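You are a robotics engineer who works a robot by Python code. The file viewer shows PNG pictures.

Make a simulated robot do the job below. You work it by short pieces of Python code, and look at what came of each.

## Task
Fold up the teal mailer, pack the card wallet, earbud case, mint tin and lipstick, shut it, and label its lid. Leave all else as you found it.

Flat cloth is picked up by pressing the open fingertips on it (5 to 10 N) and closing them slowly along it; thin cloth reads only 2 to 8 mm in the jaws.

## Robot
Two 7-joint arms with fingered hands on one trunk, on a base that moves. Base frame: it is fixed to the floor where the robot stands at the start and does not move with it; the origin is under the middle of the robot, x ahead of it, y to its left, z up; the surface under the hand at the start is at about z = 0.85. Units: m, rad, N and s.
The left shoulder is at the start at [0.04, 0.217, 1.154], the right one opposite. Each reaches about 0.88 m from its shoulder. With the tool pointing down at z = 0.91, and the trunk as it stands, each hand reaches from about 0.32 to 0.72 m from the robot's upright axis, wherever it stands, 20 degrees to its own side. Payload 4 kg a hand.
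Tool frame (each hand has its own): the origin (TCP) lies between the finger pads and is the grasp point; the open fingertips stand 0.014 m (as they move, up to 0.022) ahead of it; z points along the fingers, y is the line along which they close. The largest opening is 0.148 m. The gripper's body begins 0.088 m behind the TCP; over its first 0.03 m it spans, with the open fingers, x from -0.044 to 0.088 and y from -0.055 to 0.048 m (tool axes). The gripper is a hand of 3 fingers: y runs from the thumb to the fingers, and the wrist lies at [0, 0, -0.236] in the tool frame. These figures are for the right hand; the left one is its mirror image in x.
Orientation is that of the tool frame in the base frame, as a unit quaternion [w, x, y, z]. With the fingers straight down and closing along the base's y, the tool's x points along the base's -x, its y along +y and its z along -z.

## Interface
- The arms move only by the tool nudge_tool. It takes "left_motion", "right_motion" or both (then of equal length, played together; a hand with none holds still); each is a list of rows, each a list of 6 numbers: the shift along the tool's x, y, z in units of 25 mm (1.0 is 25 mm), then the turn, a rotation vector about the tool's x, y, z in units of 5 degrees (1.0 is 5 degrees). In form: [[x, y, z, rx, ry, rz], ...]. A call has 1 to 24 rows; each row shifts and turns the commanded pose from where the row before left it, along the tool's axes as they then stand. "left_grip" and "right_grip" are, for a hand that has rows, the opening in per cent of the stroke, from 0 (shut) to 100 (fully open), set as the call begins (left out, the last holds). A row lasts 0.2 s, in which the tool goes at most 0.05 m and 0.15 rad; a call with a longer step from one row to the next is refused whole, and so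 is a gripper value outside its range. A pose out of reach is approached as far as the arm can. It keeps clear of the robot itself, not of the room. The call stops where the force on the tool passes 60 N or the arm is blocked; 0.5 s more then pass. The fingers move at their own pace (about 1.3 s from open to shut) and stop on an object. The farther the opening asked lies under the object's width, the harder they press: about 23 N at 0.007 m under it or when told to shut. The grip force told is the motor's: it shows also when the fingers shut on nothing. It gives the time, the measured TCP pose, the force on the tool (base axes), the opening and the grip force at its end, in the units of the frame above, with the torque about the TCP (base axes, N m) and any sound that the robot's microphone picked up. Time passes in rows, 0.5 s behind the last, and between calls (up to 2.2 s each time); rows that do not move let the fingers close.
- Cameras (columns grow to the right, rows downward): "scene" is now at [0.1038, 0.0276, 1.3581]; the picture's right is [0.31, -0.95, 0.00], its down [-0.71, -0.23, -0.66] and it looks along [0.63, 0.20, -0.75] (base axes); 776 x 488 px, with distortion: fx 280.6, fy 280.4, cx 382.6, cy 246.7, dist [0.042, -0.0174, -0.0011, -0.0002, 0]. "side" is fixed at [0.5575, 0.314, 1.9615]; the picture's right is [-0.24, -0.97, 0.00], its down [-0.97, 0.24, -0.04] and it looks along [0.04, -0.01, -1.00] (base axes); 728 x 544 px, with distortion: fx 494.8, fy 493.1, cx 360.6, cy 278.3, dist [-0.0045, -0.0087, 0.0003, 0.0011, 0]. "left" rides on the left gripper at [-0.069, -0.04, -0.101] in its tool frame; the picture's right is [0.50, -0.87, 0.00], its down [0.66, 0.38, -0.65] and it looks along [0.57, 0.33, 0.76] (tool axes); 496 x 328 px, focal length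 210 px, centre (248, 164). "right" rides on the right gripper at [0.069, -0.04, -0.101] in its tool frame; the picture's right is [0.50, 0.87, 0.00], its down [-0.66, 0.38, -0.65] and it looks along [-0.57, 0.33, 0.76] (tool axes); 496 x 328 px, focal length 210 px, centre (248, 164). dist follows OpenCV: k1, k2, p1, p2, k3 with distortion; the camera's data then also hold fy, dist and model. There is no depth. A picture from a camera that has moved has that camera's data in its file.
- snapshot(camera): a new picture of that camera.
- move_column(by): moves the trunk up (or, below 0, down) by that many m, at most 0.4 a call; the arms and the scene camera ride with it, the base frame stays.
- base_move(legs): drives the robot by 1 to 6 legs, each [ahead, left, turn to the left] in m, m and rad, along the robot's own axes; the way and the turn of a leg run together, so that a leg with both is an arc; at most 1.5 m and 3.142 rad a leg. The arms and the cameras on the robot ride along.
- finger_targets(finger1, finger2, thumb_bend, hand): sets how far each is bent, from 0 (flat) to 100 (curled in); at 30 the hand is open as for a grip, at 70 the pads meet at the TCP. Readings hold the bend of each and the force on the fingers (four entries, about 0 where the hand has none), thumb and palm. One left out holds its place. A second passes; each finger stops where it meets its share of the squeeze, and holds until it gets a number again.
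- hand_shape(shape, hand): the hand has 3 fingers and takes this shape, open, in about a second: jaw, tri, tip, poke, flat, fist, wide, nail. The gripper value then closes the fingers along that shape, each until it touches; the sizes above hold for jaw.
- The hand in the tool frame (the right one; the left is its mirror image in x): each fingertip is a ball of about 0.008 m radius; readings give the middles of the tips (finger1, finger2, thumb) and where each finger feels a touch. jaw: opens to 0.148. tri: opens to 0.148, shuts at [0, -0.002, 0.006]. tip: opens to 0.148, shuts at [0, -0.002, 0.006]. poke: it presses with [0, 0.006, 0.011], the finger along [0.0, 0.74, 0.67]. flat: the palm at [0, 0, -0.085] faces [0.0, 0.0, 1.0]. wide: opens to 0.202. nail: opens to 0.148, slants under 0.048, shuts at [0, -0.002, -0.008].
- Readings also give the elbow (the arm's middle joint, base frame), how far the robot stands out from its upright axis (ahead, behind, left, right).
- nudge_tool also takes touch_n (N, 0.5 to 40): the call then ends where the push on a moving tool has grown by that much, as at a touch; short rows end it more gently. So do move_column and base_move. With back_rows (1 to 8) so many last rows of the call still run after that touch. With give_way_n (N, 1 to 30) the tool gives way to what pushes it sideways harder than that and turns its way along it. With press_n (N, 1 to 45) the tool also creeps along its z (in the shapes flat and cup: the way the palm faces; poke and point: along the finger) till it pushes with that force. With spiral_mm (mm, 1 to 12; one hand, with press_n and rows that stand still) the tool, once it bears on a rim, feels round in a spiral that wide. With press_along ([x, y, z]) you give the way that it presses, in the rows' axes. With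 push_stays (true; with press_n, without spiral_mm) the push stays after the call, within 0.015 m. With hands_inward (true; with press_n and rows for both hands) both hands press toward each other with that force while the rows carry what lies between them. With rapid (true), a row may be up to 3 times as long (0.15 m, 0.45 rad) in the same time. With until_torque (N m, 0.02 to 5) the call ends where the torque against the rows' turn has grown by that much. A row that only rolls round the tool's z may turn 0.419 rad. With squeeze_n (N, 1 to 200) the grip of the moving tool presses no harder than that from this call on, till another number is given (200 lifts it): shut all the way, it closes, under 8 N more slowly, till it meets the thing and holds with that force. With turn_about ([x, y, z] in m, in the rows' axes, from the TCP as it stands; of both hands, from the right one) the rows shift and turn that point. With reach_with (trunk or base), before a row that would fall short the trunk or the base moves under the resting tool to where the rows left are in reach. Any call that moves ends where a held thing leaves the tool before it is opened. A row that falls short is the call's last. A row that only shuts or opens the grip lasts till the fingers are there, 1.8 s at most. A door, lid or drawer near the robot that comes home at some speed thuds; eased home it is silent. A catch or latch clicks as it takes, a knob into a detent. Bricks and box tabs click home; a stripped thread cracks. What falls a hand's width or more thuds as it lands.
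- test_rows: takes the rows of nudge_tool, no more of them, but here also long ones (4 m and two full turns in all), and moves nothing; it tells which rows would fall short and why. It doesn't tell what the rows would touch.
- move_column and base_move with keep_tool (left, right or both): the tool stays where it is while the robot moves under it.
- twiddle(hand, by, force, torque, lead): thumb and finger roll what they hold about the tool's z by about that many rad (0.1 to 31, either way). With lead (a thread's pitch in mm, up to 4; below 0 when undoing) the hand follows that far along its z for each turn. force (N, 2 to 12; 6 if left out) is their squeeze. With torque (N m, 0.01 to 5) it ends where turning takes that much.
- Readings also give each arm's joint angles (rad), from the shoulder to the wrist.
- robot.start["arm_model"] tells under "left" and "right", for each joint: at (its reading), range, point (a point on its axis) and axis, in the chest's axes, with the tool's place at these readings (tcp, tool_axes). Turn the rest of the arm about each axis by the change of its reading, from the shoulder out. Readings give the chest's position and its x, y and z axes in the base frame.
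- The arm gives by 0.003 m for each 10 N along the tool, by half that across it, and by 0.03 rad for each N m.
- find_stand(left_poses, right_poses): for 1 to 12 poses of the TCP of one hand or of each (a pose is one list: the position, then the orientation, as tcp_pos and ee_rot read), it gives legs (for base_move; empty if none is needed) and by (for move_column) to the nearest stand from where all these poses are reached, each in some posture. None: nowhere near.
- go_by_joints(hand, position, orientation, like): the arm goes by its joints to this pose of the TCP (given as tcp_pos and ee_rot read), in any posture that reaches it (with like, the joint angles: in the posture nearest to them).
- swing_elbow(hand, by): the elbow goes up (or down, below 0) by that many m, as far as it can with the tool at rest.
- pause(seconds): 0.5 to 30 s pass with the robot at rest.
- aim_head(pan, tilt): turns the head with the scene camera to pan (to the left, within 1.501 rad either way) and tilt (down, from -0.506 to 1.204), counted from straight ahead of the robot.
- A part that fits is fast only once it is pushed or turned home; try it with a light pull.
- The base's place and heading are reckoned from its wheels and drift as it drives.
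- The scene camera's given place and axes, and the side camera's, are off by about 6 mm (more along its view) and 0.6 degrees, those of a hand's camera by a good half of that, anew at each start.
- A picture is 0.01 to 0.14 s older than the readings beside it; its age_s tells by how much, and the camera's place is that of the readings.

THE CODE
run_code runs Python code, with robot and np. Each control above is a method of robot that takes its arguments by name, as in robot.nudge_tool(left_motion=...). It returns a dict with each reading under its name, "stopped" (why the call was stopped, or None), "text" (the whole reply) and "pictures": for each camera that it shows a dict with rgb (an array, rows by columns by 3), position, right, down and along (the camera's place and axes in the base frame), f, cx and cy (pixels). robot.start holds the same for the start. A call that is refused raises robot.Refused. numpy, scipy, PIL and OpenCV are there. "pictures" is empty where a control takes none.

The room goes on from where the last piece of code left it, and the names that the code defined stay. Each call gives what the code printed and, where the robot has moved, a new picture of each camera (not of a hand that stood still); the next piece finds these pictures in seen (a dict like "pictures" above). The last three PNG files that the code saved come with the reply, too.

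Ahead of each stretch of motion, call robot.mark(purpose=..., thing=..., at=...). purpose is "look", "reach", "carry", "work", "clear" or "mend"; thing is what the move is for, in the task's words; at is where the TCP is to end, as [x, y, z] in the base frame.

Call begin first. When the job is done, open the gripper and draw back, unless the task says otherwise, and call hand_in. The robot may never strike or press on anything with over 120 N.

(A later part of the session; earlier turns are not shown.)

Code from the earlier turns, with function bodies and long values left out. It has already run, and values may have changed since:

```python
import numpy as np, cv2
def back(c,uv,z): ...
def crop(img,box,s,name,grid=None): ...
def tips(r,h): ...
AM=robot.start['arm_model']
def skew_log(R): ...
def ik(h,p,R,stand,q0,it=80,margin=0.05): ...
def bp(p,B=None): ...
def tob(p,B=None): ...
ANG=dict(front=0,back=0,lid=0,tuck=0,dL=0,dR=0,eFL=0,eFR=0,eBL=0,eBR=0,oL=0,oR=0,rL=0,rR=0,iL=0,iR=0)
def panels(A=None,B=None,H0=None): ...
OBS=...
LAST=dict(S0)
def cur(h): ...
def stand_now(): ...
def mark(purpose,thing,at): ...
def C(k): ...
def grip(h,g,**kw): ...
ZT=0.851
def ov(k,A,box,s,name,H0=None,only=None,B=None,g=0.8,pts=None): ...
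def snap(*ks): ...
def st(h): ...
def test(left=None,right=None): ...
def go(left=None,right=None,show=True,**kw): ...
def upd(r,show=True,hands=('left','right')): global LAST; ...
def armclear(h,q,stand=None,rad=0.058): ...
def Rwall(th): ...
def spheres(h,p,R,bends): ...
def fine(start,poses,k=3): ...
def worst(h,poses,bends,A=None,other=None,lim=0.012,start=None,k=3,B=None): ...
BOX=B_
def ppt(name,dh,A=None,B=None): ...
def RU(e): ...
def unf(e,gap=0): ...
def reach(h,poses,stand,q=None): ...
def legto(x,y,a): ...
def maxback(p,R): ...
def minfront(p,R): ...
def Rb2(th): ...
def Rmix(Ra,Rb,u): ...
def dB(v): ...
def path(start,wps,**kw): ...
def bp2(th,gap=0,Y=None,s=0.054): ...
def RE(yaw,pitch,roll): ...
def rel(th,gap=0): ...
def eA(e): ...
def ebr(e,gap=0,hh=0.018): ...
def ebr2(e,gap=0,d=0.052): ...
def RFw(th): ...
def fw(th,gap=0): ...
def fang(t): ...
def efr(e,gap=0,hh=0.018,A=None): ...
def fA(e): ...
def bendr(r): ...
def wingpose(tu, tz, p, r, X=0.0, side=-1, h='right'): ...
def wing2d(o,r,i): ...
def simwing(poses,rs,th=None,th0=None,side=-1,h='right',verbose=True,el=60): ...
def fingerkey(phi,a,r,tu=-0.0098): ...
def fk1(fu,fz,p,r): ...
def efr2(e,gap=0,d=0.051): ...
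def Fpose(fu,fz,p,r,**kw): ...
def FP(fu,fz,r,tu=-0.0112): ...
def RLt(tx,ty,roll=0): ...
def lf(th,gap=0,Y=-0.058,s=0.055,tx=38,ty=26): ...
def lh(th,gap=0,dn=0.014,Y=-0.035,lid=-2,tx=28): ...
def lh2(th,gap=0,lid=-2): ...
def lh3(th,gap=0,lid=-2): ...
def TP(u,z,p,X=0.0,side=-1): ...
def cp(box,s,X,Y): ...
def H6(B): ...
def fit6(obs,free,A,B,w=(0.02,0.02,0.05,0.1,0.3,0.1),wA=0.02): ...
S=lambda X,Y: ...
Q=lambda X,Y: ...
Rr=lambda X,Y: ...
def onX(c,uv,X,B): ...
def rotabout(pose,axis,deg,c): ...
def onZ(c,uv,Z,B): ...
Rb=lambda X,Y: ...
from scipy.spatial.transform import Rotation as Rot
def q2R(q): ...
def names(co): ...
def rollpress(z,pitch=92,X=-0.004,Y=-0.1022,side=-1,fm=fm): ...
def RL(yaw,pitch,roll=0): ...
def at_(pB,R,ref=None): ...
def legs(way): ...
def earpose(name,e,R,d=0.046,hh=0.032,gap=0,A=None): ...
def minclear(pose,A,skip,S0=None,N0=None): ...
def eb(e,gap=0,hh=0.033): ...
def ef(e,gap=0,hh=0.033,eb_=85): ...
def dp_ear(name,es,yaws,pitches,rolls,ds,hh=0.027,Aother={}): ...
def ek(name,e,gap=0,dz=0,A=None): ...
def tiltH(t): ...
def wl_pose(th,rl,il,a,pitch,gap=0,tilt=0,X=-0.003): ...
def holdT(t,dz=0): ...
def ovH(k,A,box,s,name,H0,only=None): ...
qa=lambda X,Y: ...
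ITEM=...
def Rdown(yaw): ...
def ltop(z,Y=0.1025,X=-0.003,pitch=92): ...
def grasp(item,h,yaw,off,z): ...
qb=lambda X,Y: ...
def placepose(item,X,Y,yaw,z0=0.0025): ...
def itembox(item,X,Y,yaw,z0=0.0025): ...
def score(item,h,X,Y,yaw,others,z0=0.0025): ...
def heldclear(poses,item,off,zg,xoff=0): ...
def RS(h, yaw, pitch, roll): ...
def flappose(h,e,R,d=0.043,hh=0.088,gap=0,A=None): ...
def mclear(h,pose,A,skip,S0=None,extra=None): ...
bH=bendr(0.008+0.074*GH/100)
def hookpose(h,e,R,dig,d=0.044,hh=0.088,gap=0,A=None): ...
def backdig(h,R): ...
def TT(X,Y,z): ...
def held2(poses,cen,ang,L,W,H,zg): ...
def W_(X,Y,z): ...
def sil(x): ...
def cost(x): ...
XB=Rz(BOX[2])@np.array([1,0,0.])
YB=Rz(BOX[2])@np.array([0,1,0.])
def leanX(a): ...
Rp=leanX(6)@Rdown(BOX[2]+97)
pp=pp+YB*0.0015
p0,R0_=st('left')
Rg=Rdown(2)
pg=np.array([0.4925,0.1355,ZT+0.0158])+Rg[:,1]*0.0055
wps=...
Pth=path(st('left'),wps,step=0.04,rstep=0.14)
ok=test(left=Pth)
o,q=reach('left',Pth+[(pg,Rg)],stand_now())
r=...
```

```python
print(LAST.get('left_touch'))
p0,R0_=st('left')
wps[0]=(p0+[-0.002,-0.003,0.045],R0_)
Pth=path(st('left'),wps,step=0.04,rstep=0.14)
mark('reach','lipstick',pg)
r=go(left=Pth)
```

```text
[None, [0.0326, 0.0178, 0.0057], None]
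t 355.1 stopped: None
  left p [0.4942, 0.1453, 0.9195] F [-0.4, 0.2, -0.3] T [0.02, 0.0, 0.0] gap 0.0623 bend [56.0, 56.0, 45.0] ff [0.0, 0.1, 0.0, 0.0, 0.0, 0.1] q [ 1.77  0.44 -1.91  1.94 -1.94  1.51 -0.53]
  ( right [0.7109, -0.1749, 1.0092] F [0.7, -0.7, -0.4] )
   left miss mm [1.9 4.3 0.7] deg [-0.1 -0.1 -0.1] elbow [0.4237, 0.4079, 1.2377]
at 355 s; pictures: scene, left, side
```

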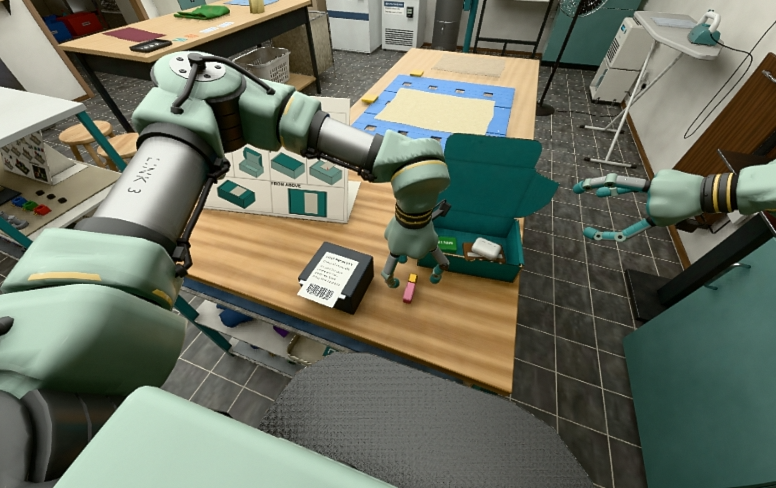

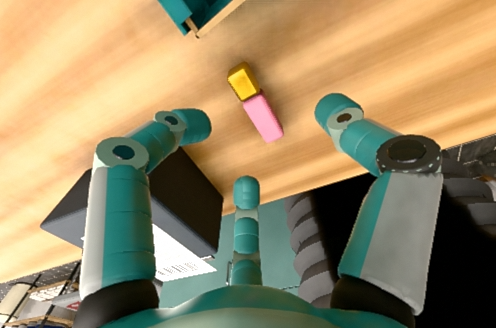

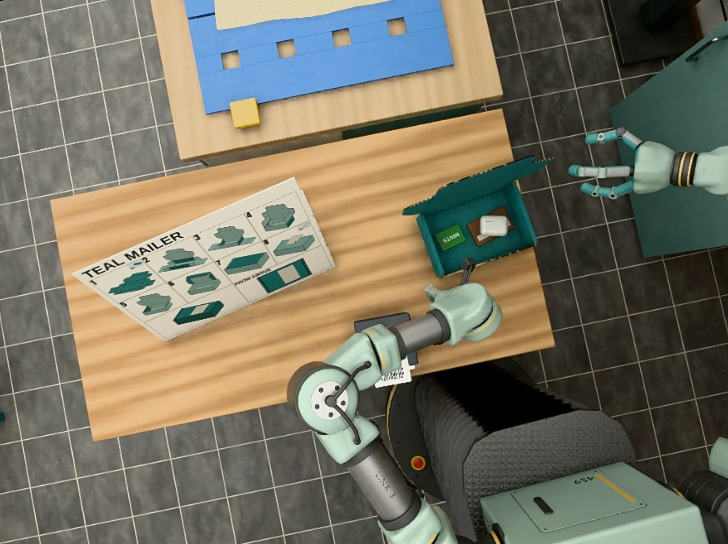

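```python
ov('side',{},(400,150,560,290),6,'a.png',only=['base','front','back','rL','rR','iL','iR'])
crop(C('left')['rgb'],(200,45,320,155),8,'b.png',20)
```

```text
at 355 s; pictures: a.png, b.png
```

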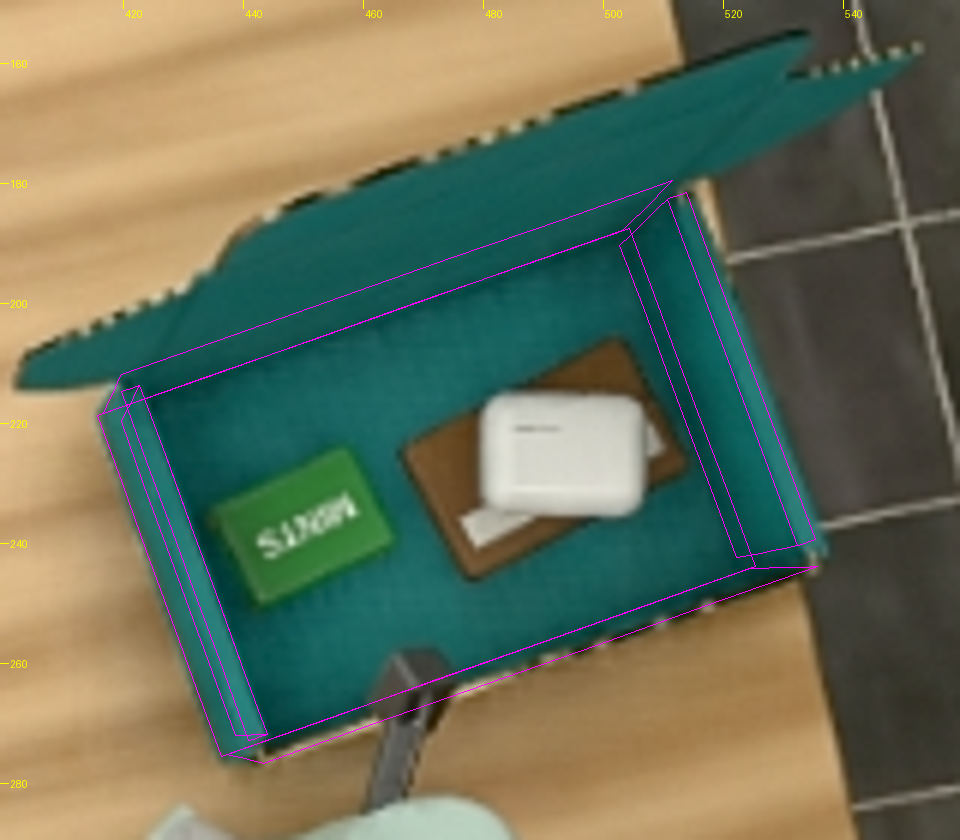

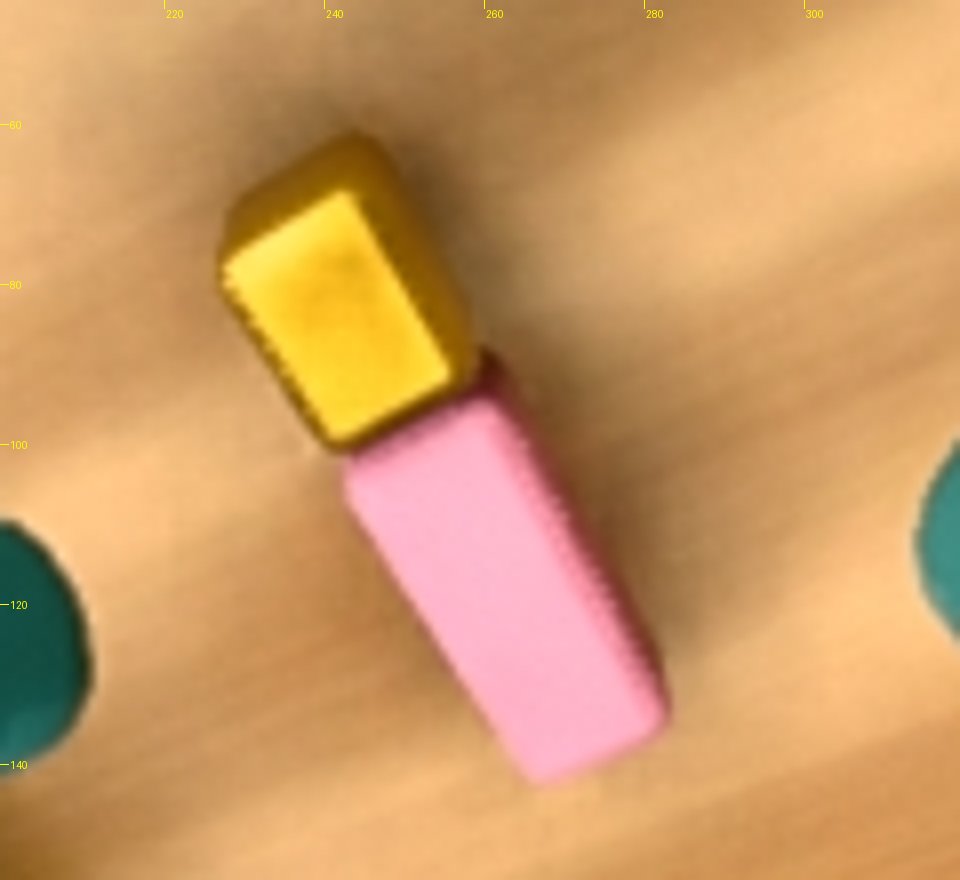

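```python
c=C('side'); bx=(400,150,560,290)
for nm,P,z in(('w',(402,450),.0145),('w',(472,580),.0145),('w',(618,337),.0145),('w',(690,465),.0145),('e',(480,395),.03),('e',(482,515),.03),('e',(645,395),.03),('e',(645,515),.03),('t',(208,510),.016),('t',(258,608),.016),('t',(348,445),.016),('t',(396,542),.016)):
    print(nm,np.round(onZ(c,cp(bx,6,*P),z,BOX),4))
c=C('left'); bx=(200,45,320,155)
for nm,(X,Y,z) in dict(e1=(245,195,0.002),e2=(345,135,0.002),r1=(385,155,0.002),r2=(665,680,0.002),b1=(660,730,0.017),b2=(555,785,0.017),l1=(525,775,0.017),l2=(222,285,0.017)).items():
    print(nm,np.round(back(c,cp(bx,8,X,Y),ZT+z)[0],4))
```

```text
w [0.0168 0.0068 0.0145]
w [-0.0377 -0.001   0.0145]
w [ 0.0297 -0.0839  0.0145]
w [-0.0245 -0.0924  0.0145]
e [ 0.0252 -0.0233  0.03  ]
e [-0.0167 -0.0086  0.03  ]
e [ 0.0049 -0.0805  0.03  ]
e [-0.0368 -0.065   0.03  ]
t [0.0197 0.0828 0.016 ]
t [-0.0209  0.0779  0.016 ]
t [0.0252 0.0254 0.016 ]
t [-0.0149  0.0211  0.016 ]
e1 [0.5251 0.143  0.853 ]
e2 [0.5253 0.1321 0.853 ]
r1 [0.522  0.1296 0.853 ]
r2 [0.4567 0.1278 0.853 ]
b1 [0.4606 0.1288 0.868 ]
b2 [0.4594 0.1418 0.868 ]
l1 [0.4621 0.1441 0.868 ]
l2 [0.5228 0.1457 0.868 ]
at 355 s; pictures: none, as the robot has not moved
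```

```python
print(st('left')[0],cur('left')[0])
ITEM['lipstick']=(0.492,0.137,1.7,0.068,0.019,0.018)
Rg=Rdown(1.7); pg=np.array([0.492,0.137,ZT+0.0158])+Rg[:,1]*0.0055
Pth=path(st('left'),[(pg+[0,0,0.018],Rg),(pg,Rg)],step=0.016)
mark('reach','lipstick',pg)
r=go(left=Pth,left_grip=42); print(tips(LAST,'left')-[0,0,ZT])
if r['stopped'] is None and abs(r['left_contact_force'][2])<2 and np.linalg.norm(cur('left')[0]-pg)<0.0045:
    r=grip('left',0,squeeze_n=8); print(r.get('left_touch'))
```

```text
[0.4945 0.1443 0.9186] [0.4942 0.1453 0.9195]
t 356.5 stopped: None
  left p [0.4917, 0.1424, 0.8671] F [-0.2, 0.4, 0.0] T [-0.01, 0.0, -0.01] gap 0.0604 bend [54.0, 53.0, 54.0] ff [0.0, 0.0, 0.0, 0.1, 0.0, 0.0] q [ 1.66  0.42 -1.95  1.92 -2.02  1.44 -0.48]
  ( right [0.7109, -0.1748, 1.0093] F [0.6, -1.1, 0.1] )
   left miss mm [-0.1 -0.1  0.3] deg [-0.1 -0.  -0.2] elbow [0.4301, 0.4006, 1.2004]
[[0.5244 0.162  0.0103]
 [0.4585 0.1605 0.0102]
 [0.4926 0.1034 0.0101]]
t 358.4 stopped: None
  left p [0.4916, 0.1424, 0.8671] F [0.4, 0.3, 0.9] T [0.04, 0.03, 0.01] gap 0.0253 bend [63.0, 63.0, 63.0] ff [1.2, 0.7, 0.1, 0.0, 1.9, 0.1] q [ 1.66  0.42 -1.95  1.92 -2.02  1.44 -0.48]
  ( right [0.711, -0.1748, 1.0092] F [-0.1, 0.1, -0.4] )
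[[-0.0165, 0.0113, 0.0062], [0.0178, 0.0106, 0.0057], [0.0004, -0.0208, 0.0058]] 8.0
[[-0.017, 0.0037, 0.0061], [0.0181, 0.0046, 0.006], [0.0003, -0.0156, 0.0052]]
at 358 s; pictures: scene, left, side
```

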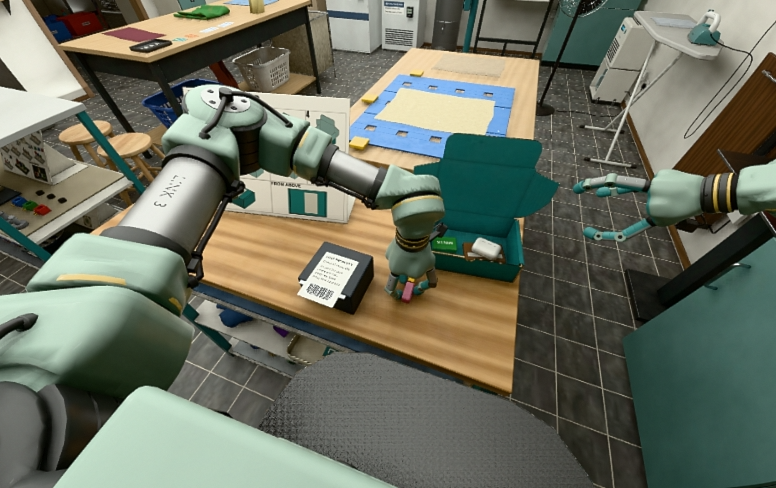

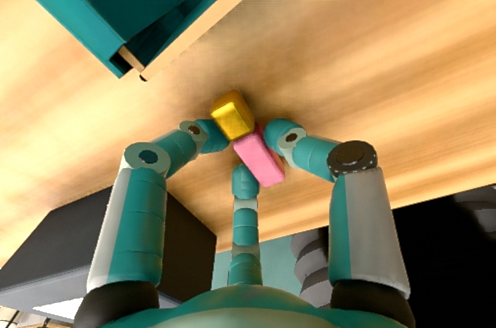

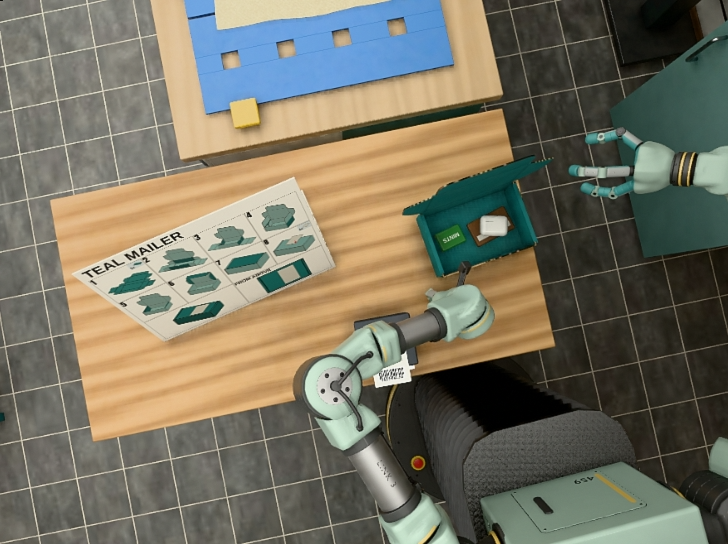

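```python
offT3=np.array([0.0,-0.0057,0.016])
for yaw in(90,97,104):
  for Y in (0.040,0.044):
    Rp=Rdown(BOX[2]+yaw); pp=bp([0.001,Y,0.0175])-Rp@offT3
    print(yaw,Y,worst('left',[(pp,Rp)],[57,57,57],start=(pp+[0,0,0.08],Rp),lim=0.014))
Rp=Rdown(BOX[2]+99); pp=bp([0.001,0.042,0.0175])-Rp@offT3
p0,R0_=st('left')
wps=[(p0+[0,0,0.045],R0_),(np.array([0.515,0.135,0.955]),Rdown(26)),(np.array([0.58,0.105,0.975]),Rdown(72)),(pp+[-0.006,0.004,0.075],Rdown(BOX[2]+95)),(pp+[0,0,0.04],Rp),(pp+[0,0,0.007],Rp)]
Pth=[(p0+[0,0,0.001],R0_),(p0+[0,0,0.007],R0_)]+path((p0+[0,0,0.007],R0_),wps,step=0.04,rstep=0.14); print(len(Pth))
print(worst('left',Pth,[63]*3,lim=0.02)); print(held2(fine(st('left'),Pth,3),offT3,0,0.068,0.019,0.018,0.016)); print(test(left=Pth))
```

```text
90 0.04 {'f0-rL': (4, 0), 'f0-iL': (4, 0), 'f0-eFL': (9, 0), 'f0-oL': (10, 0), 'f2-lid': (11, 0)}
90 0.044 {'f0-rL': (0, 0), 'f0-iL': (0, 0), 'f0-eFL': (5, 0), 'f0-oL': (6, 0), 'f2-lid': (11, 0)}
97 0.04 {'f0-rL': (8, 0), 'f0-iL': (8, 0), 'f2-lid': (11, 0), 'f0-eFL': (13, 0)}
97 0.044 {'f0-rL': (4, 0), 'f0-iL': (4, 0), 'f0-eFL': (9, 0), 'f2-lid': (11, 0), 'f0-oL': (11, 0)}
104 0.04 {'f2-lid': (12, 0), 'f0-rL': (13, 0), 'f0-iL': (13, 0)}
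104 0.044 {'f0-rL': (9, 0), 'f0-iL': (9, 0), 'f2-lid': (12, 0), 'f0-eFL': (14, 0)}
20
{'t0-table': (4, 0), 't2-table': (4, 0), 't1-table': (4, 0), 'f0-table': (10, 0), 'f1-table': (10, 0), 'f2-table': (11, 0), 'f0-rL': (14, 19), 'f0-iL': (14, 19), 'f2-lid': (18, 18), 'f0-eFL': (19, 19)}
(np.float64(0.0225), 'iL', 54)
True
at 358 s; pictures: scene, side
```

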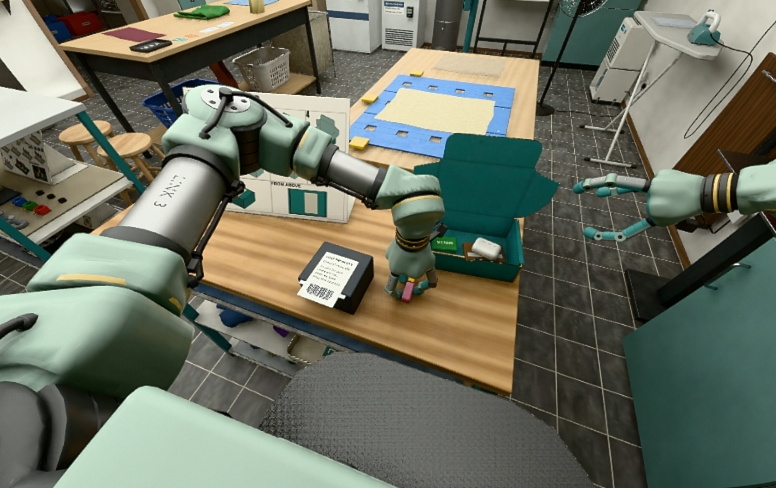

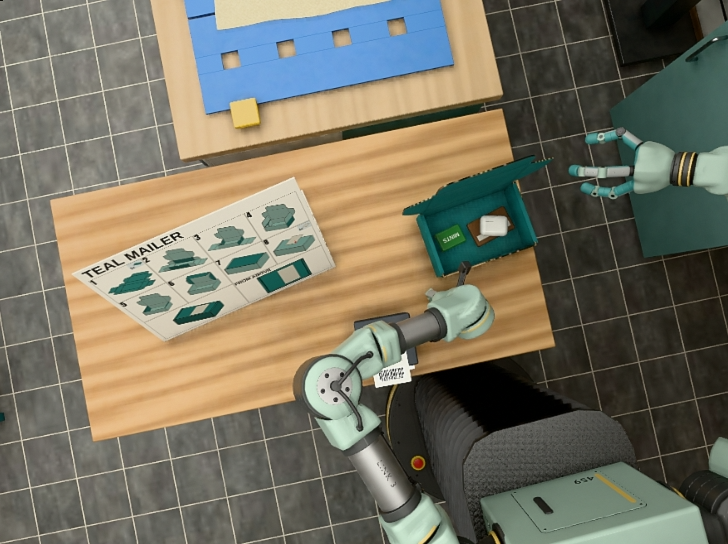

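```python
mark('carry','lipstick',pp)
r=go(left=Pth,left_grip=0,squeeze_n=10); print(r.get('left_touch'),tob(cur('left')[0]))
if r['stopped'] is None and r.get('left_touch'):
    r=go(left=[(pp+[0,0,0.007-0.003*i],Rp) for i in range(1,5)],touch_n=2.2); print(tob(cur('left')[0]))
```

```text
t 363.0 stopped: None
  left p [0.6394, 0.0769, 0.893] F [-0.3, 0.4, 0.3] T [0.0, -0.02, 0.0] gap 0.0235 bend [67.0, 67.0, 63.0] ff [7.2, 5.8, 0.1, 0.0, 13.2, 0.0] q [ 1.59  0.11 -1.79  1.12 -1.96  1.65  0.75]
  ( right [0.711, -0.1749, 1.0094] F [-0.6, -0.2, -0.2] )
   left miss mm [0.1 0.4 1.5] deg [ 0.2 -0.3 -0.1] elbow [0.4538, 0.29, 1.1819]
[[-0.013, 0.0026, 0.007], [0.0115, 0.0024, 0.0035], [0.0004, -0.0161, 0.0059]] [[-0.0045  0.0415  0.042 ]]
t 364.6 stopped: stopped in row 4 (left hand): the force on the tool changed by as much as was asked; the commanded pose now lies on the row's line, as far along as the tool got
  left p [0.6392, 0.0779, 0.8849] F [0.2, 0.1, 0.0] T [-0.03, 0.04, 0.02] gap 0.0238 bend [67.0, 67.0, 63.0] ff [7.5, 6.3, 0.0, 0.1, 13.7, 0.1] q [ 1.58  0.11 -1.8   1.12 -1.96  1.63  0.75]
  ( right [0.7112, -0.1747, 1.0089] F [0.1, 0.3, 0.4] )
   left miss mm [-0.1  1.4  5.4] deg [ 0.2 -0.3 -0.1] elbow [0.4528, 0.2882, 1.178]
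[[-0.0046  0.0425  0.0339]]
at 365 s; pictures: scene, left, side
```

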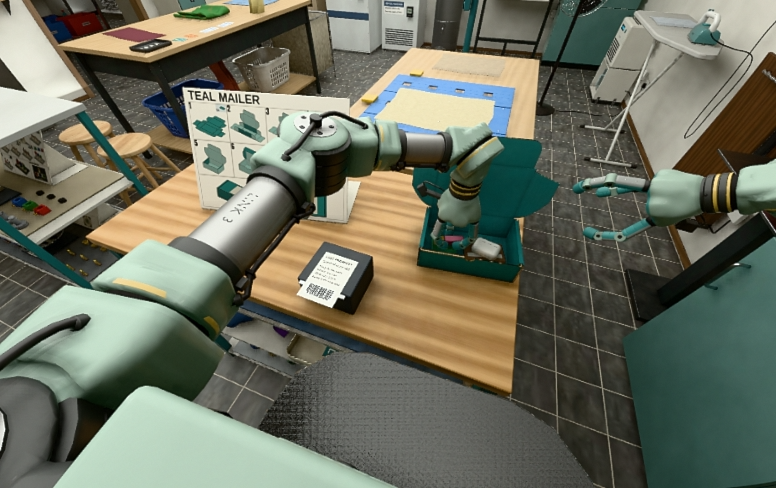

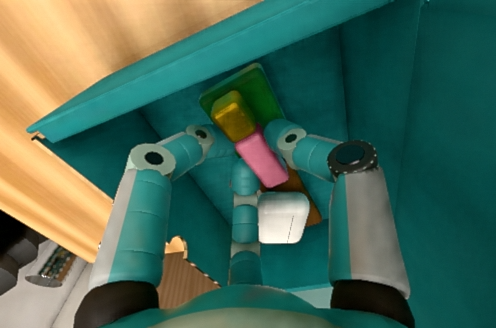

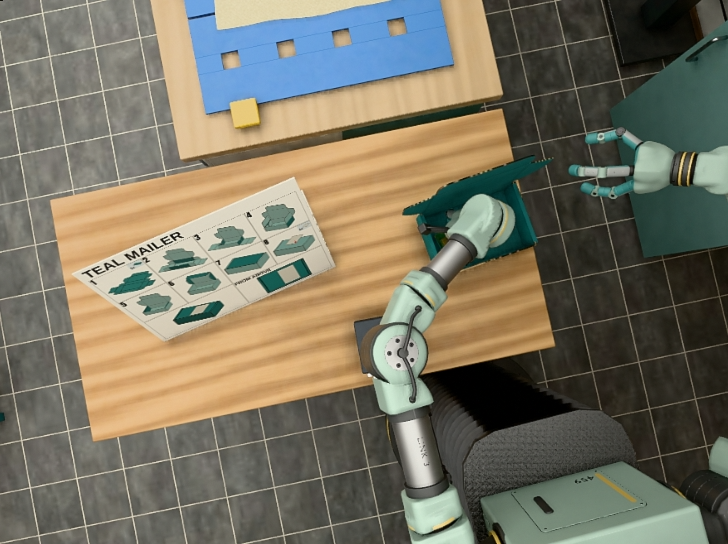

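```python
print(bH,ANG)
S,N=spheres('left',np.zeros(3),np.eye(3),[68,68,68])
for s,n in zip(S,N): print(n,np.round(s,4))
```

```text
53.11578947368421 {'front': 84, 'back': 87, 'lid': 2, 'tuck': 0, 'dL': 0, 'dR': 0, 'eFL': 90, 'eFR': 90.0, 'eBL': 90, 'eBR': 90.0, 'oL': 90, 'oR': 90, 'rL': 90, 'rR': 90, 'iL': 90, 'iR': 90}
f0 [-0.032   0.0185 -0.095   0.0105]
f0 [-0.0329  0.019  -0.0876  0.0105]
f0 [-0.0338  0.0195 -0.0803  0.0105]
f0 [-0.0347  0.02   -0.0729  0.0105]
f0 [-0.0356  0.0206 -0.0656  0.0105]
f0 [-0.0365  0.0211 -0.0582  0.0105]
f0 [-0.0374  0.0216 -0.0508  0.0105]
f0 [-0.0383  0.0221 -0.0435  0.0095]
f0 [-0.0354  0.0205 -0.0366  0.0095]
f0 [-0.0326  0.0188 -0.0296  0.0095]
f0 [-0.0298  0.0172 -0.0227  0.0095]
f0 [-0.0269  0.0156 -0.0158  0.0088]
f0 [-0.0211  0.0122 -0.0087  0.0088]
f0 [-0.0152  0.0088 -0.0016  0.0088]
t0 [-0.0094  0.0054  0.0055  0.0085]
f1 [ 0.032   0.0185 -0.095   0.0105]
f1 [ 0.0329  0.019  -0.0876  0.0105]
f1 [ 0.0338  0.0195 -0.0803  0.0105]
f1 [ 0.0347  0.02   -0.0729  0.0105]
f1 [ 0.0356  0.0206 -0.0656  0.0105]
f1 [ 0.0365  0.0211 -0.0582  0.0105]
f1 [ 0.0374  0.0216 -0.0508  0.0105]
f1 [ 0.0383  0.0221 -0.0435  0.0095]
f1 [ 0.0354  0.0205 -0.0366  0.0095]
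f1 [ 0.0326  0.0188 -0.0296  0.0095]
f1 [ 0.0298  0.0172 -0.0227  0.0095]
f1 [ 0.0269  0.0156 -0.0158  0.0088]
f1 [ 0.0211  0.0122 -0.0087  0.0088]
f1 [ 0.0152  0.0088 -0.0016  0.0088]
t1 [0.0094 0.0054 0.0055 0.0085]
f2 [ 0.     -0.037  -0.095   0.0105]
f2 [ 0.     -0.038  -0.0876  0.0105]
f2 [ 0.     -0.039  -0.0803  0.0105]
f2 [ 0.     -0.0401 -0.0729  0.0105]
f2 [ 0.     -0.0411 -0.0655  0.0105]
f2 [ 0.     -0.0421 -0.0582  0.0105]
f2 [ 0.     -0.0431 -0.0508  0.0105]
f2 [ 0.     -0.0441 -0.0434  0.0095]
f2 [ 0.     -0.0384 -0.0371  0.0095]
f2 [ 0.     -0.0327 -0.0307  0.0095]
f2 [ 0.     -0.0269 -0.0243  0.0095]
f2 [ 0.     -0.0212 -0.0179  0.0088]
f2 [ 0.     -0.018  -0.0101  0.0088]
f2 [ 0.     -0.0148 -0.0023  0.0088]
t2 [ 0.     -0.0116  0.0055  0.0085]
palm [ 0.031  0.    -0.102  0.016]
palm [ 0.0268  0.016  -0.102   0.016 ]
palm [ 0.0155  0.0277 -0.102   0.016 ]
palm [ 0.     0.032 -0.102  0.016]
palm [-0.0155  0.0277 -0.102   0.016 ]
palm [-0.0268  0.016  -0.102   0.016 ]
palm [-0.031  0.    -0.102  0.016]
palm [-0.0268 -0.016  -0.102   0.016 ]
palm [-0.0155 -0.0277 -0.102   0.016 ]
palm [-0.    -0.032 -0.102  0.016]
palm [ 0.0155 -0.0277 -0.102   0.016 ]
palm [ 0.0268 -0.016  -0.102   0.016 ]
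palm [ 0.031  0.    -0.122  0.016]
palm [ 0.0268  0.016  -0.122   0.016 ]
palm [ 0.0155  0.0277 -0.122   0.016 ]
palm [ 0.     0.032 -0.122  0.016]
palm [-0.0155  0.0277 -0.122   0.016 ]
palm [-0.0268  0.016  -0.122   0.016 ]
palm [-0.031  0.    -0.122  0.016]
palm [-0.0268 -0.016  -0.122   0.016 ]
palm [-0.0155 -0.0277 -0.122   0.016 ]
palm [-0.    -0.032 -0.122  0.016]
palm [ 0.0155 -0.0277 -0.122   0.016 ]
palm [ 0.0268 -0.016  -0.122   0.016 ]
palm [ 0.     0.    -0.102  0.016]
wrist [ 0.     0.    -0.15   0.036]
wrist [ 0.    0.   -0.18  0.04]
wrist [ 0.    0.   -0.21  0.05]
wrist [ 0.     0.    -0.236  0.055]
cam [-0.073 -0.042 -0.106  0.021]
cam [-0.052 -0.03  -0.115  0.014]
at 365 s; pictures: none, as the robot has not moved
```

```python
def tuckpinch(h,A,s,Y,beta,gam,B=None):
    M,_=panels(A,B)['tuck']; ex,ey,ez=M[:3,0],M[:3,1],M[:3,2]
    R=np.c_[np.cross(ez,-ex),ez,-ex]
    sg=1 if h=='left' else -1
    R=Rot.from_rotvec(ez*np.radians(gam*sg)).as_matrix()@R     # wrist toward own side
    R=Rot.from_rotvec(-ey*np.radians(beta)).as_matrix()@R      # wrist toward the inside (front)
    c=M[:3,3]+ex*s+ey*Y
    return (c-R@np.array([0,-0.0026,0.006]),R)
def yawH(e): return float(np.interp(e,[0,45,90,130,170],[34,36,42,50,58]))
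for h in('right','left'):
    sg=1 if h=='left' else -1; o='left' if h=='right' else 'right'
    for beta,gam in((10,15),(15,25),(15,35)):
        P=tuckpinch(h,{},0.03,sg*0.035,beta,gam)
        print(h,beta,gam,np.round(tob(P[0]),3),np.round(tob(P[0]-0.236*P[1][:,2]),3))
        q,e=ik(h,*P,stand_now(),LAST[h+'_joint angles'],it=200); print('   ik',round(e*1000,1),np.round(q,2),armclear(h,q))
        Sx=spheres(h,*P,[68]*3)[0]; out=[]
        for e in(0,45,90,130,168):
            nm='dL' if o=='left' else 'dR'
            hp,loc,n_,oth=hookpose(o,e,RS(o,yawH(e),38,270),2)
            So=spheres(o,*hp,[bH]*3)[0]
            out.append(round(1000*(np.linalg.norm(So[:,None,:3]-Sx[None,:,:3],axis=2)-Sx[:,3]-So[:,3][:,None]).min()))
        print('   hand-hand',out)
for e in(0,45,90,130,168):
    hp,loc,n_,oth=hookpose('left',e,RS('left',yawH(e),38,270),2); q,er=ik('left',*hp,stand_now(),LAST['left_joint angles'],it=200)
    print(e,np.round(tob(hp[0]),3),np.round(loc,3),n_,round(oth,3),mclear('left',hp,{'dL':e},['dL']),round(er*1000),np.round(q,2),armclear('left',q)[1])
print(np.round(AM['left']['range'],2))
```

```text
right 10 15 [[ 0.071 -0.037  0.235]] [[ 0.036 -0.098  0.46 ]]
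   ik 0.1 [ 1.89  0.13 -1.92  0.73 -1.45  1.63 -0.07] (array([ 0.444, -0.181,  1.286]), {'table': 337, 'printer': 448, 'label': 466, 'card': 430})
   hand-hand [102, 104, 87, 60, 31]
right 15 25 [[ 0.071 -0.038  0.234]] [[ 0.019 -0.137  0.442]]
   ik 0.1 [ 1.84  0.29 -1.8   0.94 -1.4   1.42  0.02] (array([ 0.441, -0.239,  1.272]), {'table': 338, 'printer': 460, 'label': 480, 'card': 462})
   hand-hand [106, 107, 89, 61, 31]
right 15 35 [[ 0.071 -0.038  0.234]] [[ 0.024 -0.174  0.421]]
   ik 0.0 [ 1.77  0.35 -1.7   0.92 -1.31  1.4  -0.09] (array([ 0.441, -0.259,  1.248]), {'table': 332, 'printer': 471, 'label': 490, 'card': 487})
   hand-hand [109, 112, 93, 64, 33]
left 10 15 [[0.071 0.037 0.235]] [[0.036 0.098 0.46 ]]
   ik 0.0 [ 1.81  0.13 -1.65  0.83 -1.79  1.68  0.27] (array([0.444, 0.291, 1.269]), {'table': 325, 'printer': 267, 'label': 257, 'card': 269})
   hand-hand [102, 104, 87, 60, 31]
left 15 25 [[0.071 0.038 0.234]] [[0.019 0.137 0.442]]
   ik 0.0 [ 1.74  0.29 -1.53  1.09 -1.79  1.47  0.41] (array([0.44 , 0.35 , 1.246]), {'table': 314, 'printer': 252, 'label': 244, 'card': 242})
   hand-hand [106, 107, 89, 61, 31]
left 15 35 [[0.071 0.038 0.234]] [[0.024 0.174 0.421]]
   ik 0.0 [ 1.66  0.37 -1.42  1.14 -1.72  1.37  0.37] (array([0.437, 0.378, 1.217]), {'table': 298, 'printer': 231, 'label': 226, 'card': 209})
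   hand-hand [109, 112, 93, 64, 33]
0 [[0.052 0.122 0.157]] [ 0.056 -0.097 -0.01 ] f2 0.016 (np.float64(0.015924346117943217), 'lid') 0 [ 1.32  0.74 -1.28  1.67 -1.99  0.94  1.32] {'table': 211, 'printer': 161, 'label': 163, 'card': 167}
45 [[0.015 0.114 0.158]] [ 0.044 -0.088 -0.009] t2 0.039 (np.float64(0.0421627427053466), 'lid') 0 [ 1.32  0.79 -1.3   1.85 -2.17  0.95  1.57] {'table': 213, 'printer': 161, 'label': 162, 'card': 205}
90 [[-0.002  0.082  0.158]] [ 0.044 -0.088 -0.009] t2 0.038 (np.float64(0.0548845875407622), 'lid') 0 [ 1.34  0.72 -1.35  1.97 -2.46  1.06  1.9 ] {'table': 215, 'printer': 157, 'label': 158, 'card': 244}
130 [[0.005 0.048 0.158]] [ 0.044 -0.088 -0.009] t2 0.038 (np.float64(0.04789771432970787), 'lid') 0 [ 1.39  0.59 -1.42  1.96 -2.69  1.21  2.14] {'table': 221, 'printer': 156, 'label': 157, 'card': 257}
168 [[0.031 0.024 0.158]] [ 0.044 -0.088 -0.009] t2 0.042 (np.float64(0.023604949813807712), 'lid') 0 [ 1.43  0.47 -1.48  1.86 -2.8   1.3   2.27] {'table': 231, 'printer': 160, 'label': 160, 'card': 254}
[[-1.15  2.97]
 [-0.4   2.57]
 [-2.57  2.57]
 [ 0.03  2.51]
 [-2.86  2.86]
 [-2.86  2.86]
 [-3.    3.  ]]
at 365 s; pictures: none, as the robot has not moved
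```

```python
ov('side',{},(390,140,570,290),5.5,'a.png',only=['lid','tuck','dL','dR','rR','front'])
ov('scene',{},(400,120,580,290),5.5,'b.png',only=['lid','tuck','dL','dR','rR','front'])
snap('right'); ov('right',{},(0,0,496,328),2,'c.png',only=['lid','tuck','dL','dR','rR','front','oR'])
```

```text
at 365 s; pictures: a.png, b.png, c.png
```

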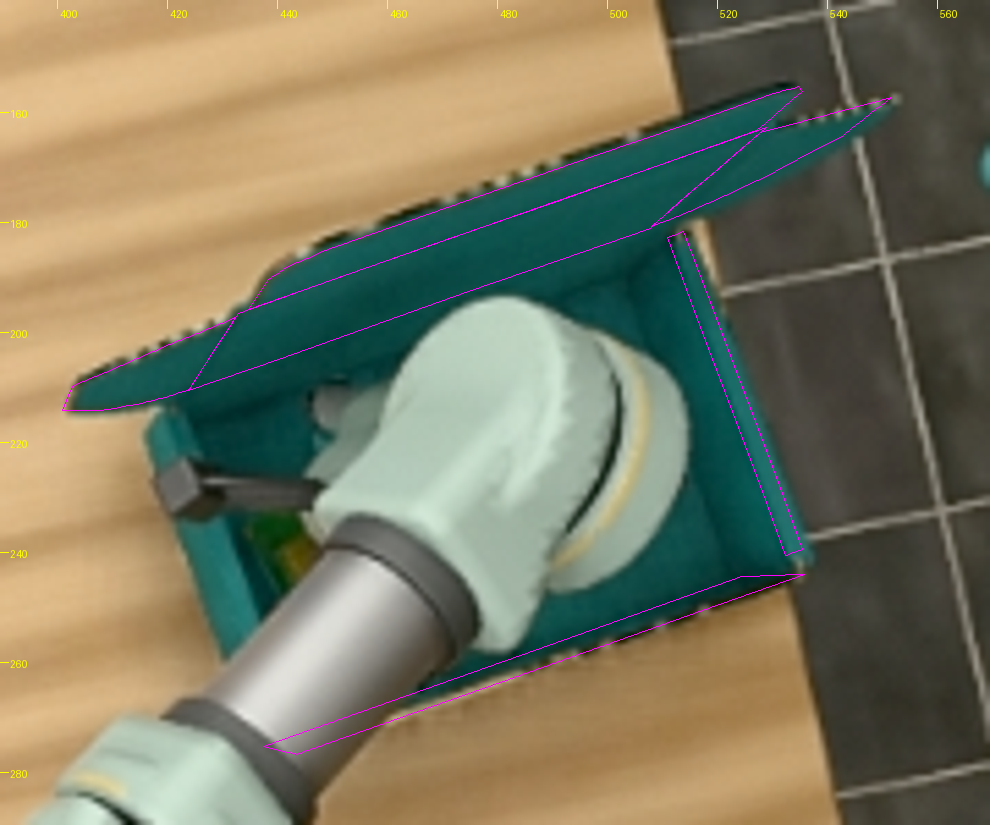

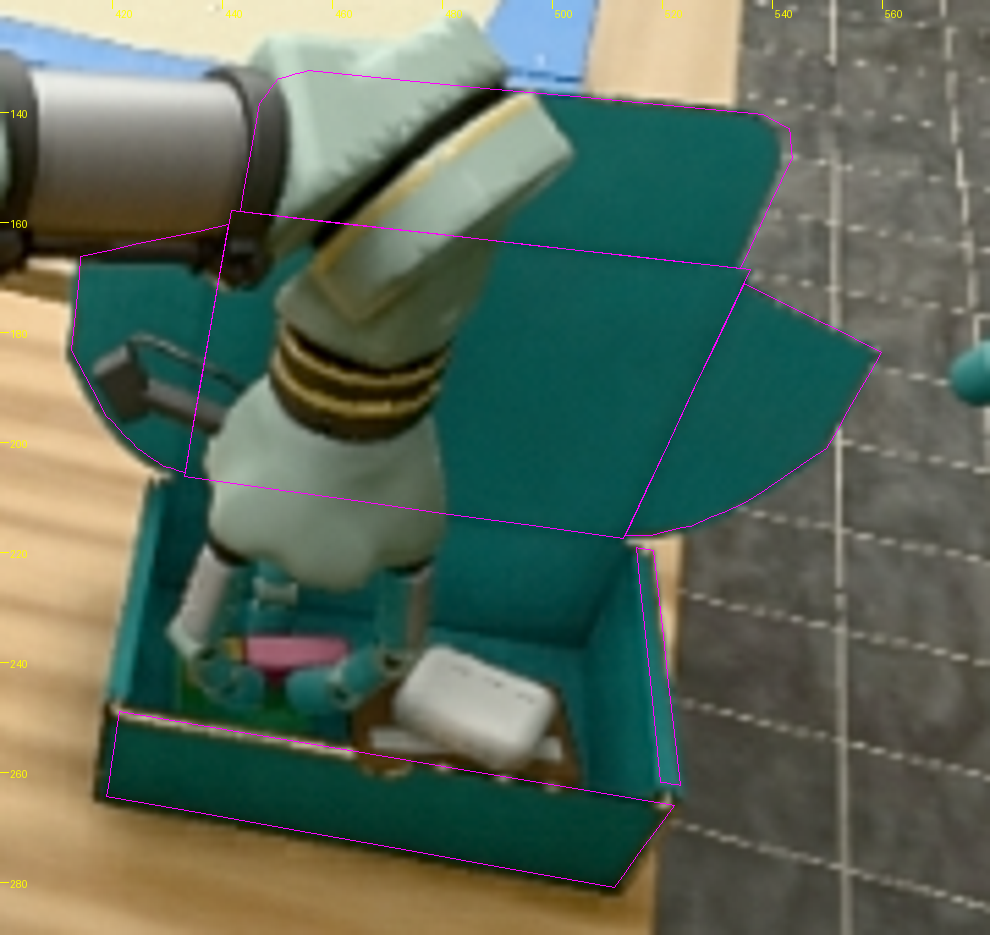

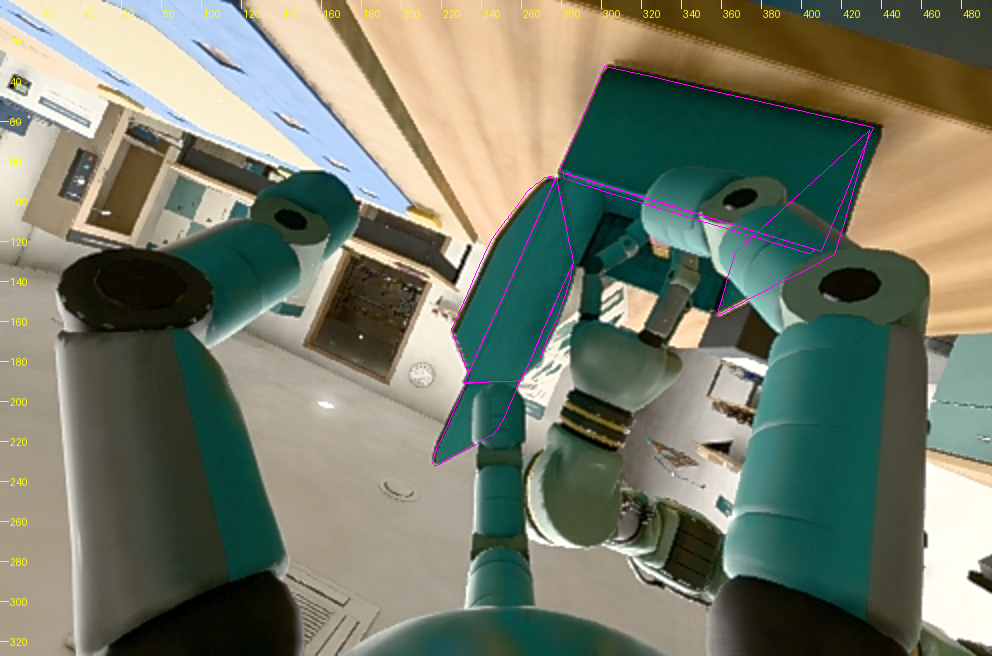

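```python
ZB=np.array([0,0,1.])
def hk(h,e,gap=0,A=None,yaw=None,d=0.044,hh=0.088,roll=270,pitch=38):
    return hookpose(h,e,RS(h,yawH(e) if yaw is None else yaw,pitch,roll),2,d=d,hh=hh,gap=gap,A=A)[0]
def hh_(Lp,Rp_,bl,br):
    o=[]
    for a,b in zip(Lp,Rp_):
        Sa=spheres('left',*a,bl)[0]; Sb=spheres('right',*b,br)[0]
        o.append(round(1000*(np.linalg.norm(Sa[:,None,:3]-Sb[None,:,:3],axis=2)-Sb[:,3]-Sa[:,3][:,None]).min()))
    return o
pL,RLc=st('left'); pR,RRc=st('right')
H0=hk('left',0,gap=0.007); print(tob(H0[0]),np.degrees(np.linalg.norm(skew_log(RLc.T@H0[1]))))
wl=[(pL+[0,0,0.045],RLc),(bp([-0.012,0.06,0.115]),Rmix(RLc,H0[1],0.12)),(bp([-0.008,0.15,0.15]),Rmix(RLc,H0[1],0.6)),(bp([0.025,0.195,0.158]),Rmix(RLc,H0[1],0.92)),(H0[0]+YB*0.055+XB*0.002,H0[1]),H0]
PL=[(pL,RLc)]+path(st('left'),wl,step=0.035,rstep=0.13); print(len(PL))
print(worst('left',PL[:6],[57]*3,lim=0.015)); print(worst('left',PL[6:],[bH]*3,start=PL[5],lim=0.02))
PP=tuckpinch('right',{},0.030,-0.02,12,25); print(np.degrees(np.linalg.norm(skew_log(RRc.T@PP[1]))))
wr=[(bp([0.05,-0.19,0.23]),Rmix(RRc,PP[1],0.45)),(bp([0.064,-0.11,0.282]),Rmix(RRc,PP[1],0.92)),(PP[0]-PP[1][:,2]*0.045-XB*0.003,PP[1]),(PP[0]-XB*0.001,PP[1])]
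PR=path(st('right'),wr,n=len(PL)-5); print(len(PR))
print(worst('right',PR,[bH]*3,lim=0.02))
print(hh_(PL[5:],PR,[bH]*3,[bH]*3))
print(test(left=PL,right=[st('right')]*5+PR))
o,q=reach('left',PL,stand_now()); print(o)
for i in range(0,len(PL),3): print(i,armclear('left',reach('left',PL[:i+1],stand_now())[1])[1])
```

```text
[[0.0595 0.1217 0.157 ]] 57.36405488970333
15
{'f0-rL': (7, 0), 'f0-iL': (7, 0), 'f2-lid': (11, 0), 'f0-eFL': (12, 0), 'f0-oL': (13, 0), 'f2-back': (15, 0)}
{'t1-dL': (4, 6), 't1-lid': (6, 8), 'f2-dL': (7, 8), 'f1-dL': (9, 7), 'f1-lid': (10, 8), 't2-dL': (11, 8), 'f1-tuck': (14, 8), 't1-tuck': (16, 8)}
42.614594051309965
10
{'t0-tuck': (10, 9), 'f0-tuck': (13, 9), 't0-lid': (13, 9), 't1-tuck': (16, 9), 'f0-lid': (18, 9), 't2-tuck': (19, 8)}
[217, 237, 252, 261, 259, 243, 198, 148, 102, 72]
True
[(0, np.float64(1.07)), (0, np.float64(1.08)), (0, np.float64(1.09)), (0, np.float64(1.23)), (0, np.float64(1.38)), (0, np.float64(1.51)), (0, np.float64(1.61)), (0, np.float64(1.7)), (0, np.float64(1.76)), (0, np.float64(1.76)), (0, np.float64(1.74)), (0, np.float64(1.65)), (0, np.float64(1.61)), (0, np.float64(1.62)), (0, np.float64(1.63))]
0 {'table': 211, 'printer': 171, 'label': 176, 'card': 240}
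3 {'table': 282, 'printer': 223, 'label': 223, 'card': 253}
6 {'table': 287, 'printer': 223, 'label': 222, 'card': 221}
9 {'table': 248, 'printer': 201, 'label': 203, 'card': 197}
12 {'table': 215, 'printer': 169, 'label': 175, 'card': 153}
at 365 s; pictures: scene, side
```

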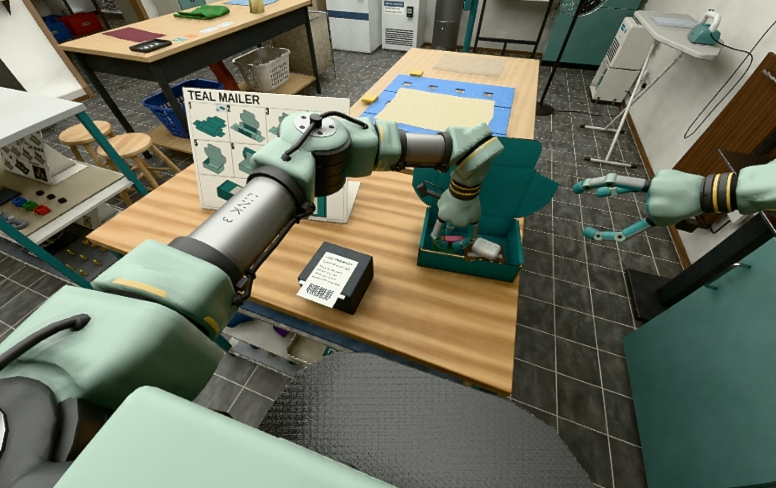

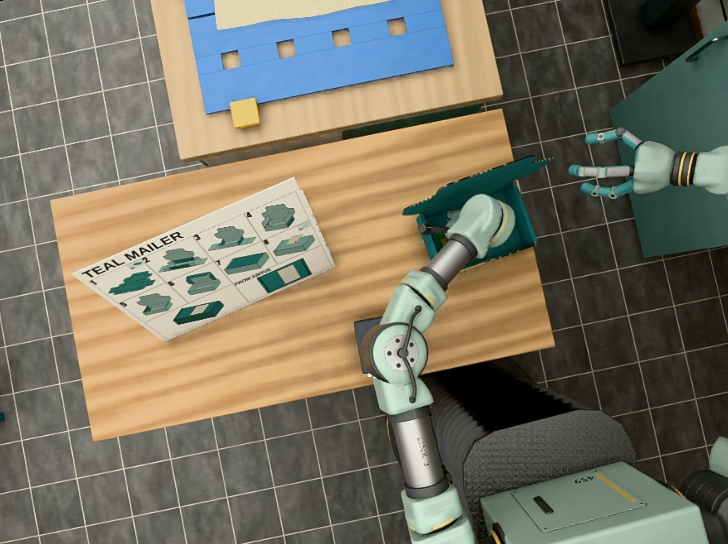

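```python
H0=hk('left',0,gap=0.005)
wl=[(pL+[0,0,0.045],RLc),(bp([-0.012,0.06,0.115]),Rmix(RLc,H0[1],0.12)),(bp([-0.008,0.15,0.15]),Rmix(RLc,H0[1],0.6)),(bp([0.025,0.195,0.158]),Rmix(RLc,H0[1],0.92)),(H0[0]+YB*0.055,H0[1]),H0]
PL=[(pL,RLc),(pL+[0,0,0.002],RLc)]+path((pL+[0,0,0.002],RLc),wl,step=0.035,rstep=0.13)
mark('clear','lipstick',PL[4][0])
r=go(left=PL[:5],left_grip=32)
if r['stopped'] is None:
    PL2=path(st('left'),wl[1:],step=0.032,rstep=0.12) if tob(st('left')[0])[0,2]<0.11 else path(st('left'),wl[2:],step=0.032,rstep=0.12)
    PR=path(st('right'),wr,n=len(PL2))
    print(len(PL2),worst('left',PL2,[bH]*3,lim=0.012),worst('right',PR,[bH]*3,lim=0.012),min(hh_(PL2,PR,[bH]*3,[bH]*3)))
    mark('reach','left dust flap and lid of the mailer',H0[0])
    r=go(left=PL2,right=PR,left_grip=42,right_grip=42)
```

```text
t 367.0 stopped: None
  left p [0.6328, 0.0847, 0.9553] F [-0.2, -0.2, 0.0] T [0.0, 0.0, 0.0] gap 0.0467 bend [57.0, 57.0, 57.0] ff [0.0, 0.1, 0.1, 0.0, 0.1, 0.0] q [ 1.69  0.2  -1.74  1.26 -1.92  1.68  0.81]
  ( right [0.711, -0.1748, 1.0092] F [-0.8, -0.1, 0.1] )
   left miss mm [-0.2 -1.9 -0.7] deg [-0.   0.1 -0.1] elbow [0.4505, 0.3216, 1.2157]
12 {'f2-dL': (5, 11), 't1-dL': (7, 9), 't1-lid': (9, 11), 't2-dL': (9, 11), 'f1-dL': (11, 10), 'f1-lid': (12, 11)} {'t0-tuck': (10, 11)} 72
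t 370.9 stopped: None
  left p [0.693, 0.1632, 1.0065] F [0.3, -0.4, 0.7] T [0.01, 0.0, -0.02] gap 0.0613 bend [53.0, 53.0, 53.0] ff [0.0, 0.1, 0.0, 0.1, 0.0, 0.0] q [ 1.33  0.73 -1.28  1.67 -2.    0.95  1.33]
  right p [0.7227, 0.0171, 1.0827] F [-0.8, 0.1, -0.2] T [-0.02, -0.02, 0.03] gap 0.0606 bend [53.0, 53.0, 54.0] ff [0.0, 0.1, 0.0, 0.0, 0.0, 0.0] q [ 1.84  0.28 -1.77  0.91 -1.42  1.49  0.01]
   left miss mm [ 0.1  0.2 -1.5] deg [ 0.1  0.2 -0.1] elbow [0.3699, 0.5025, 1.1233]
   right miss mm [ 2.5 -3.8 -2.8] deg [ 0.1  0.2 -0. ] elbow [0.4445, -0.2247, 1.2699]
at 371 s; pictures: scene, right, left, side
```

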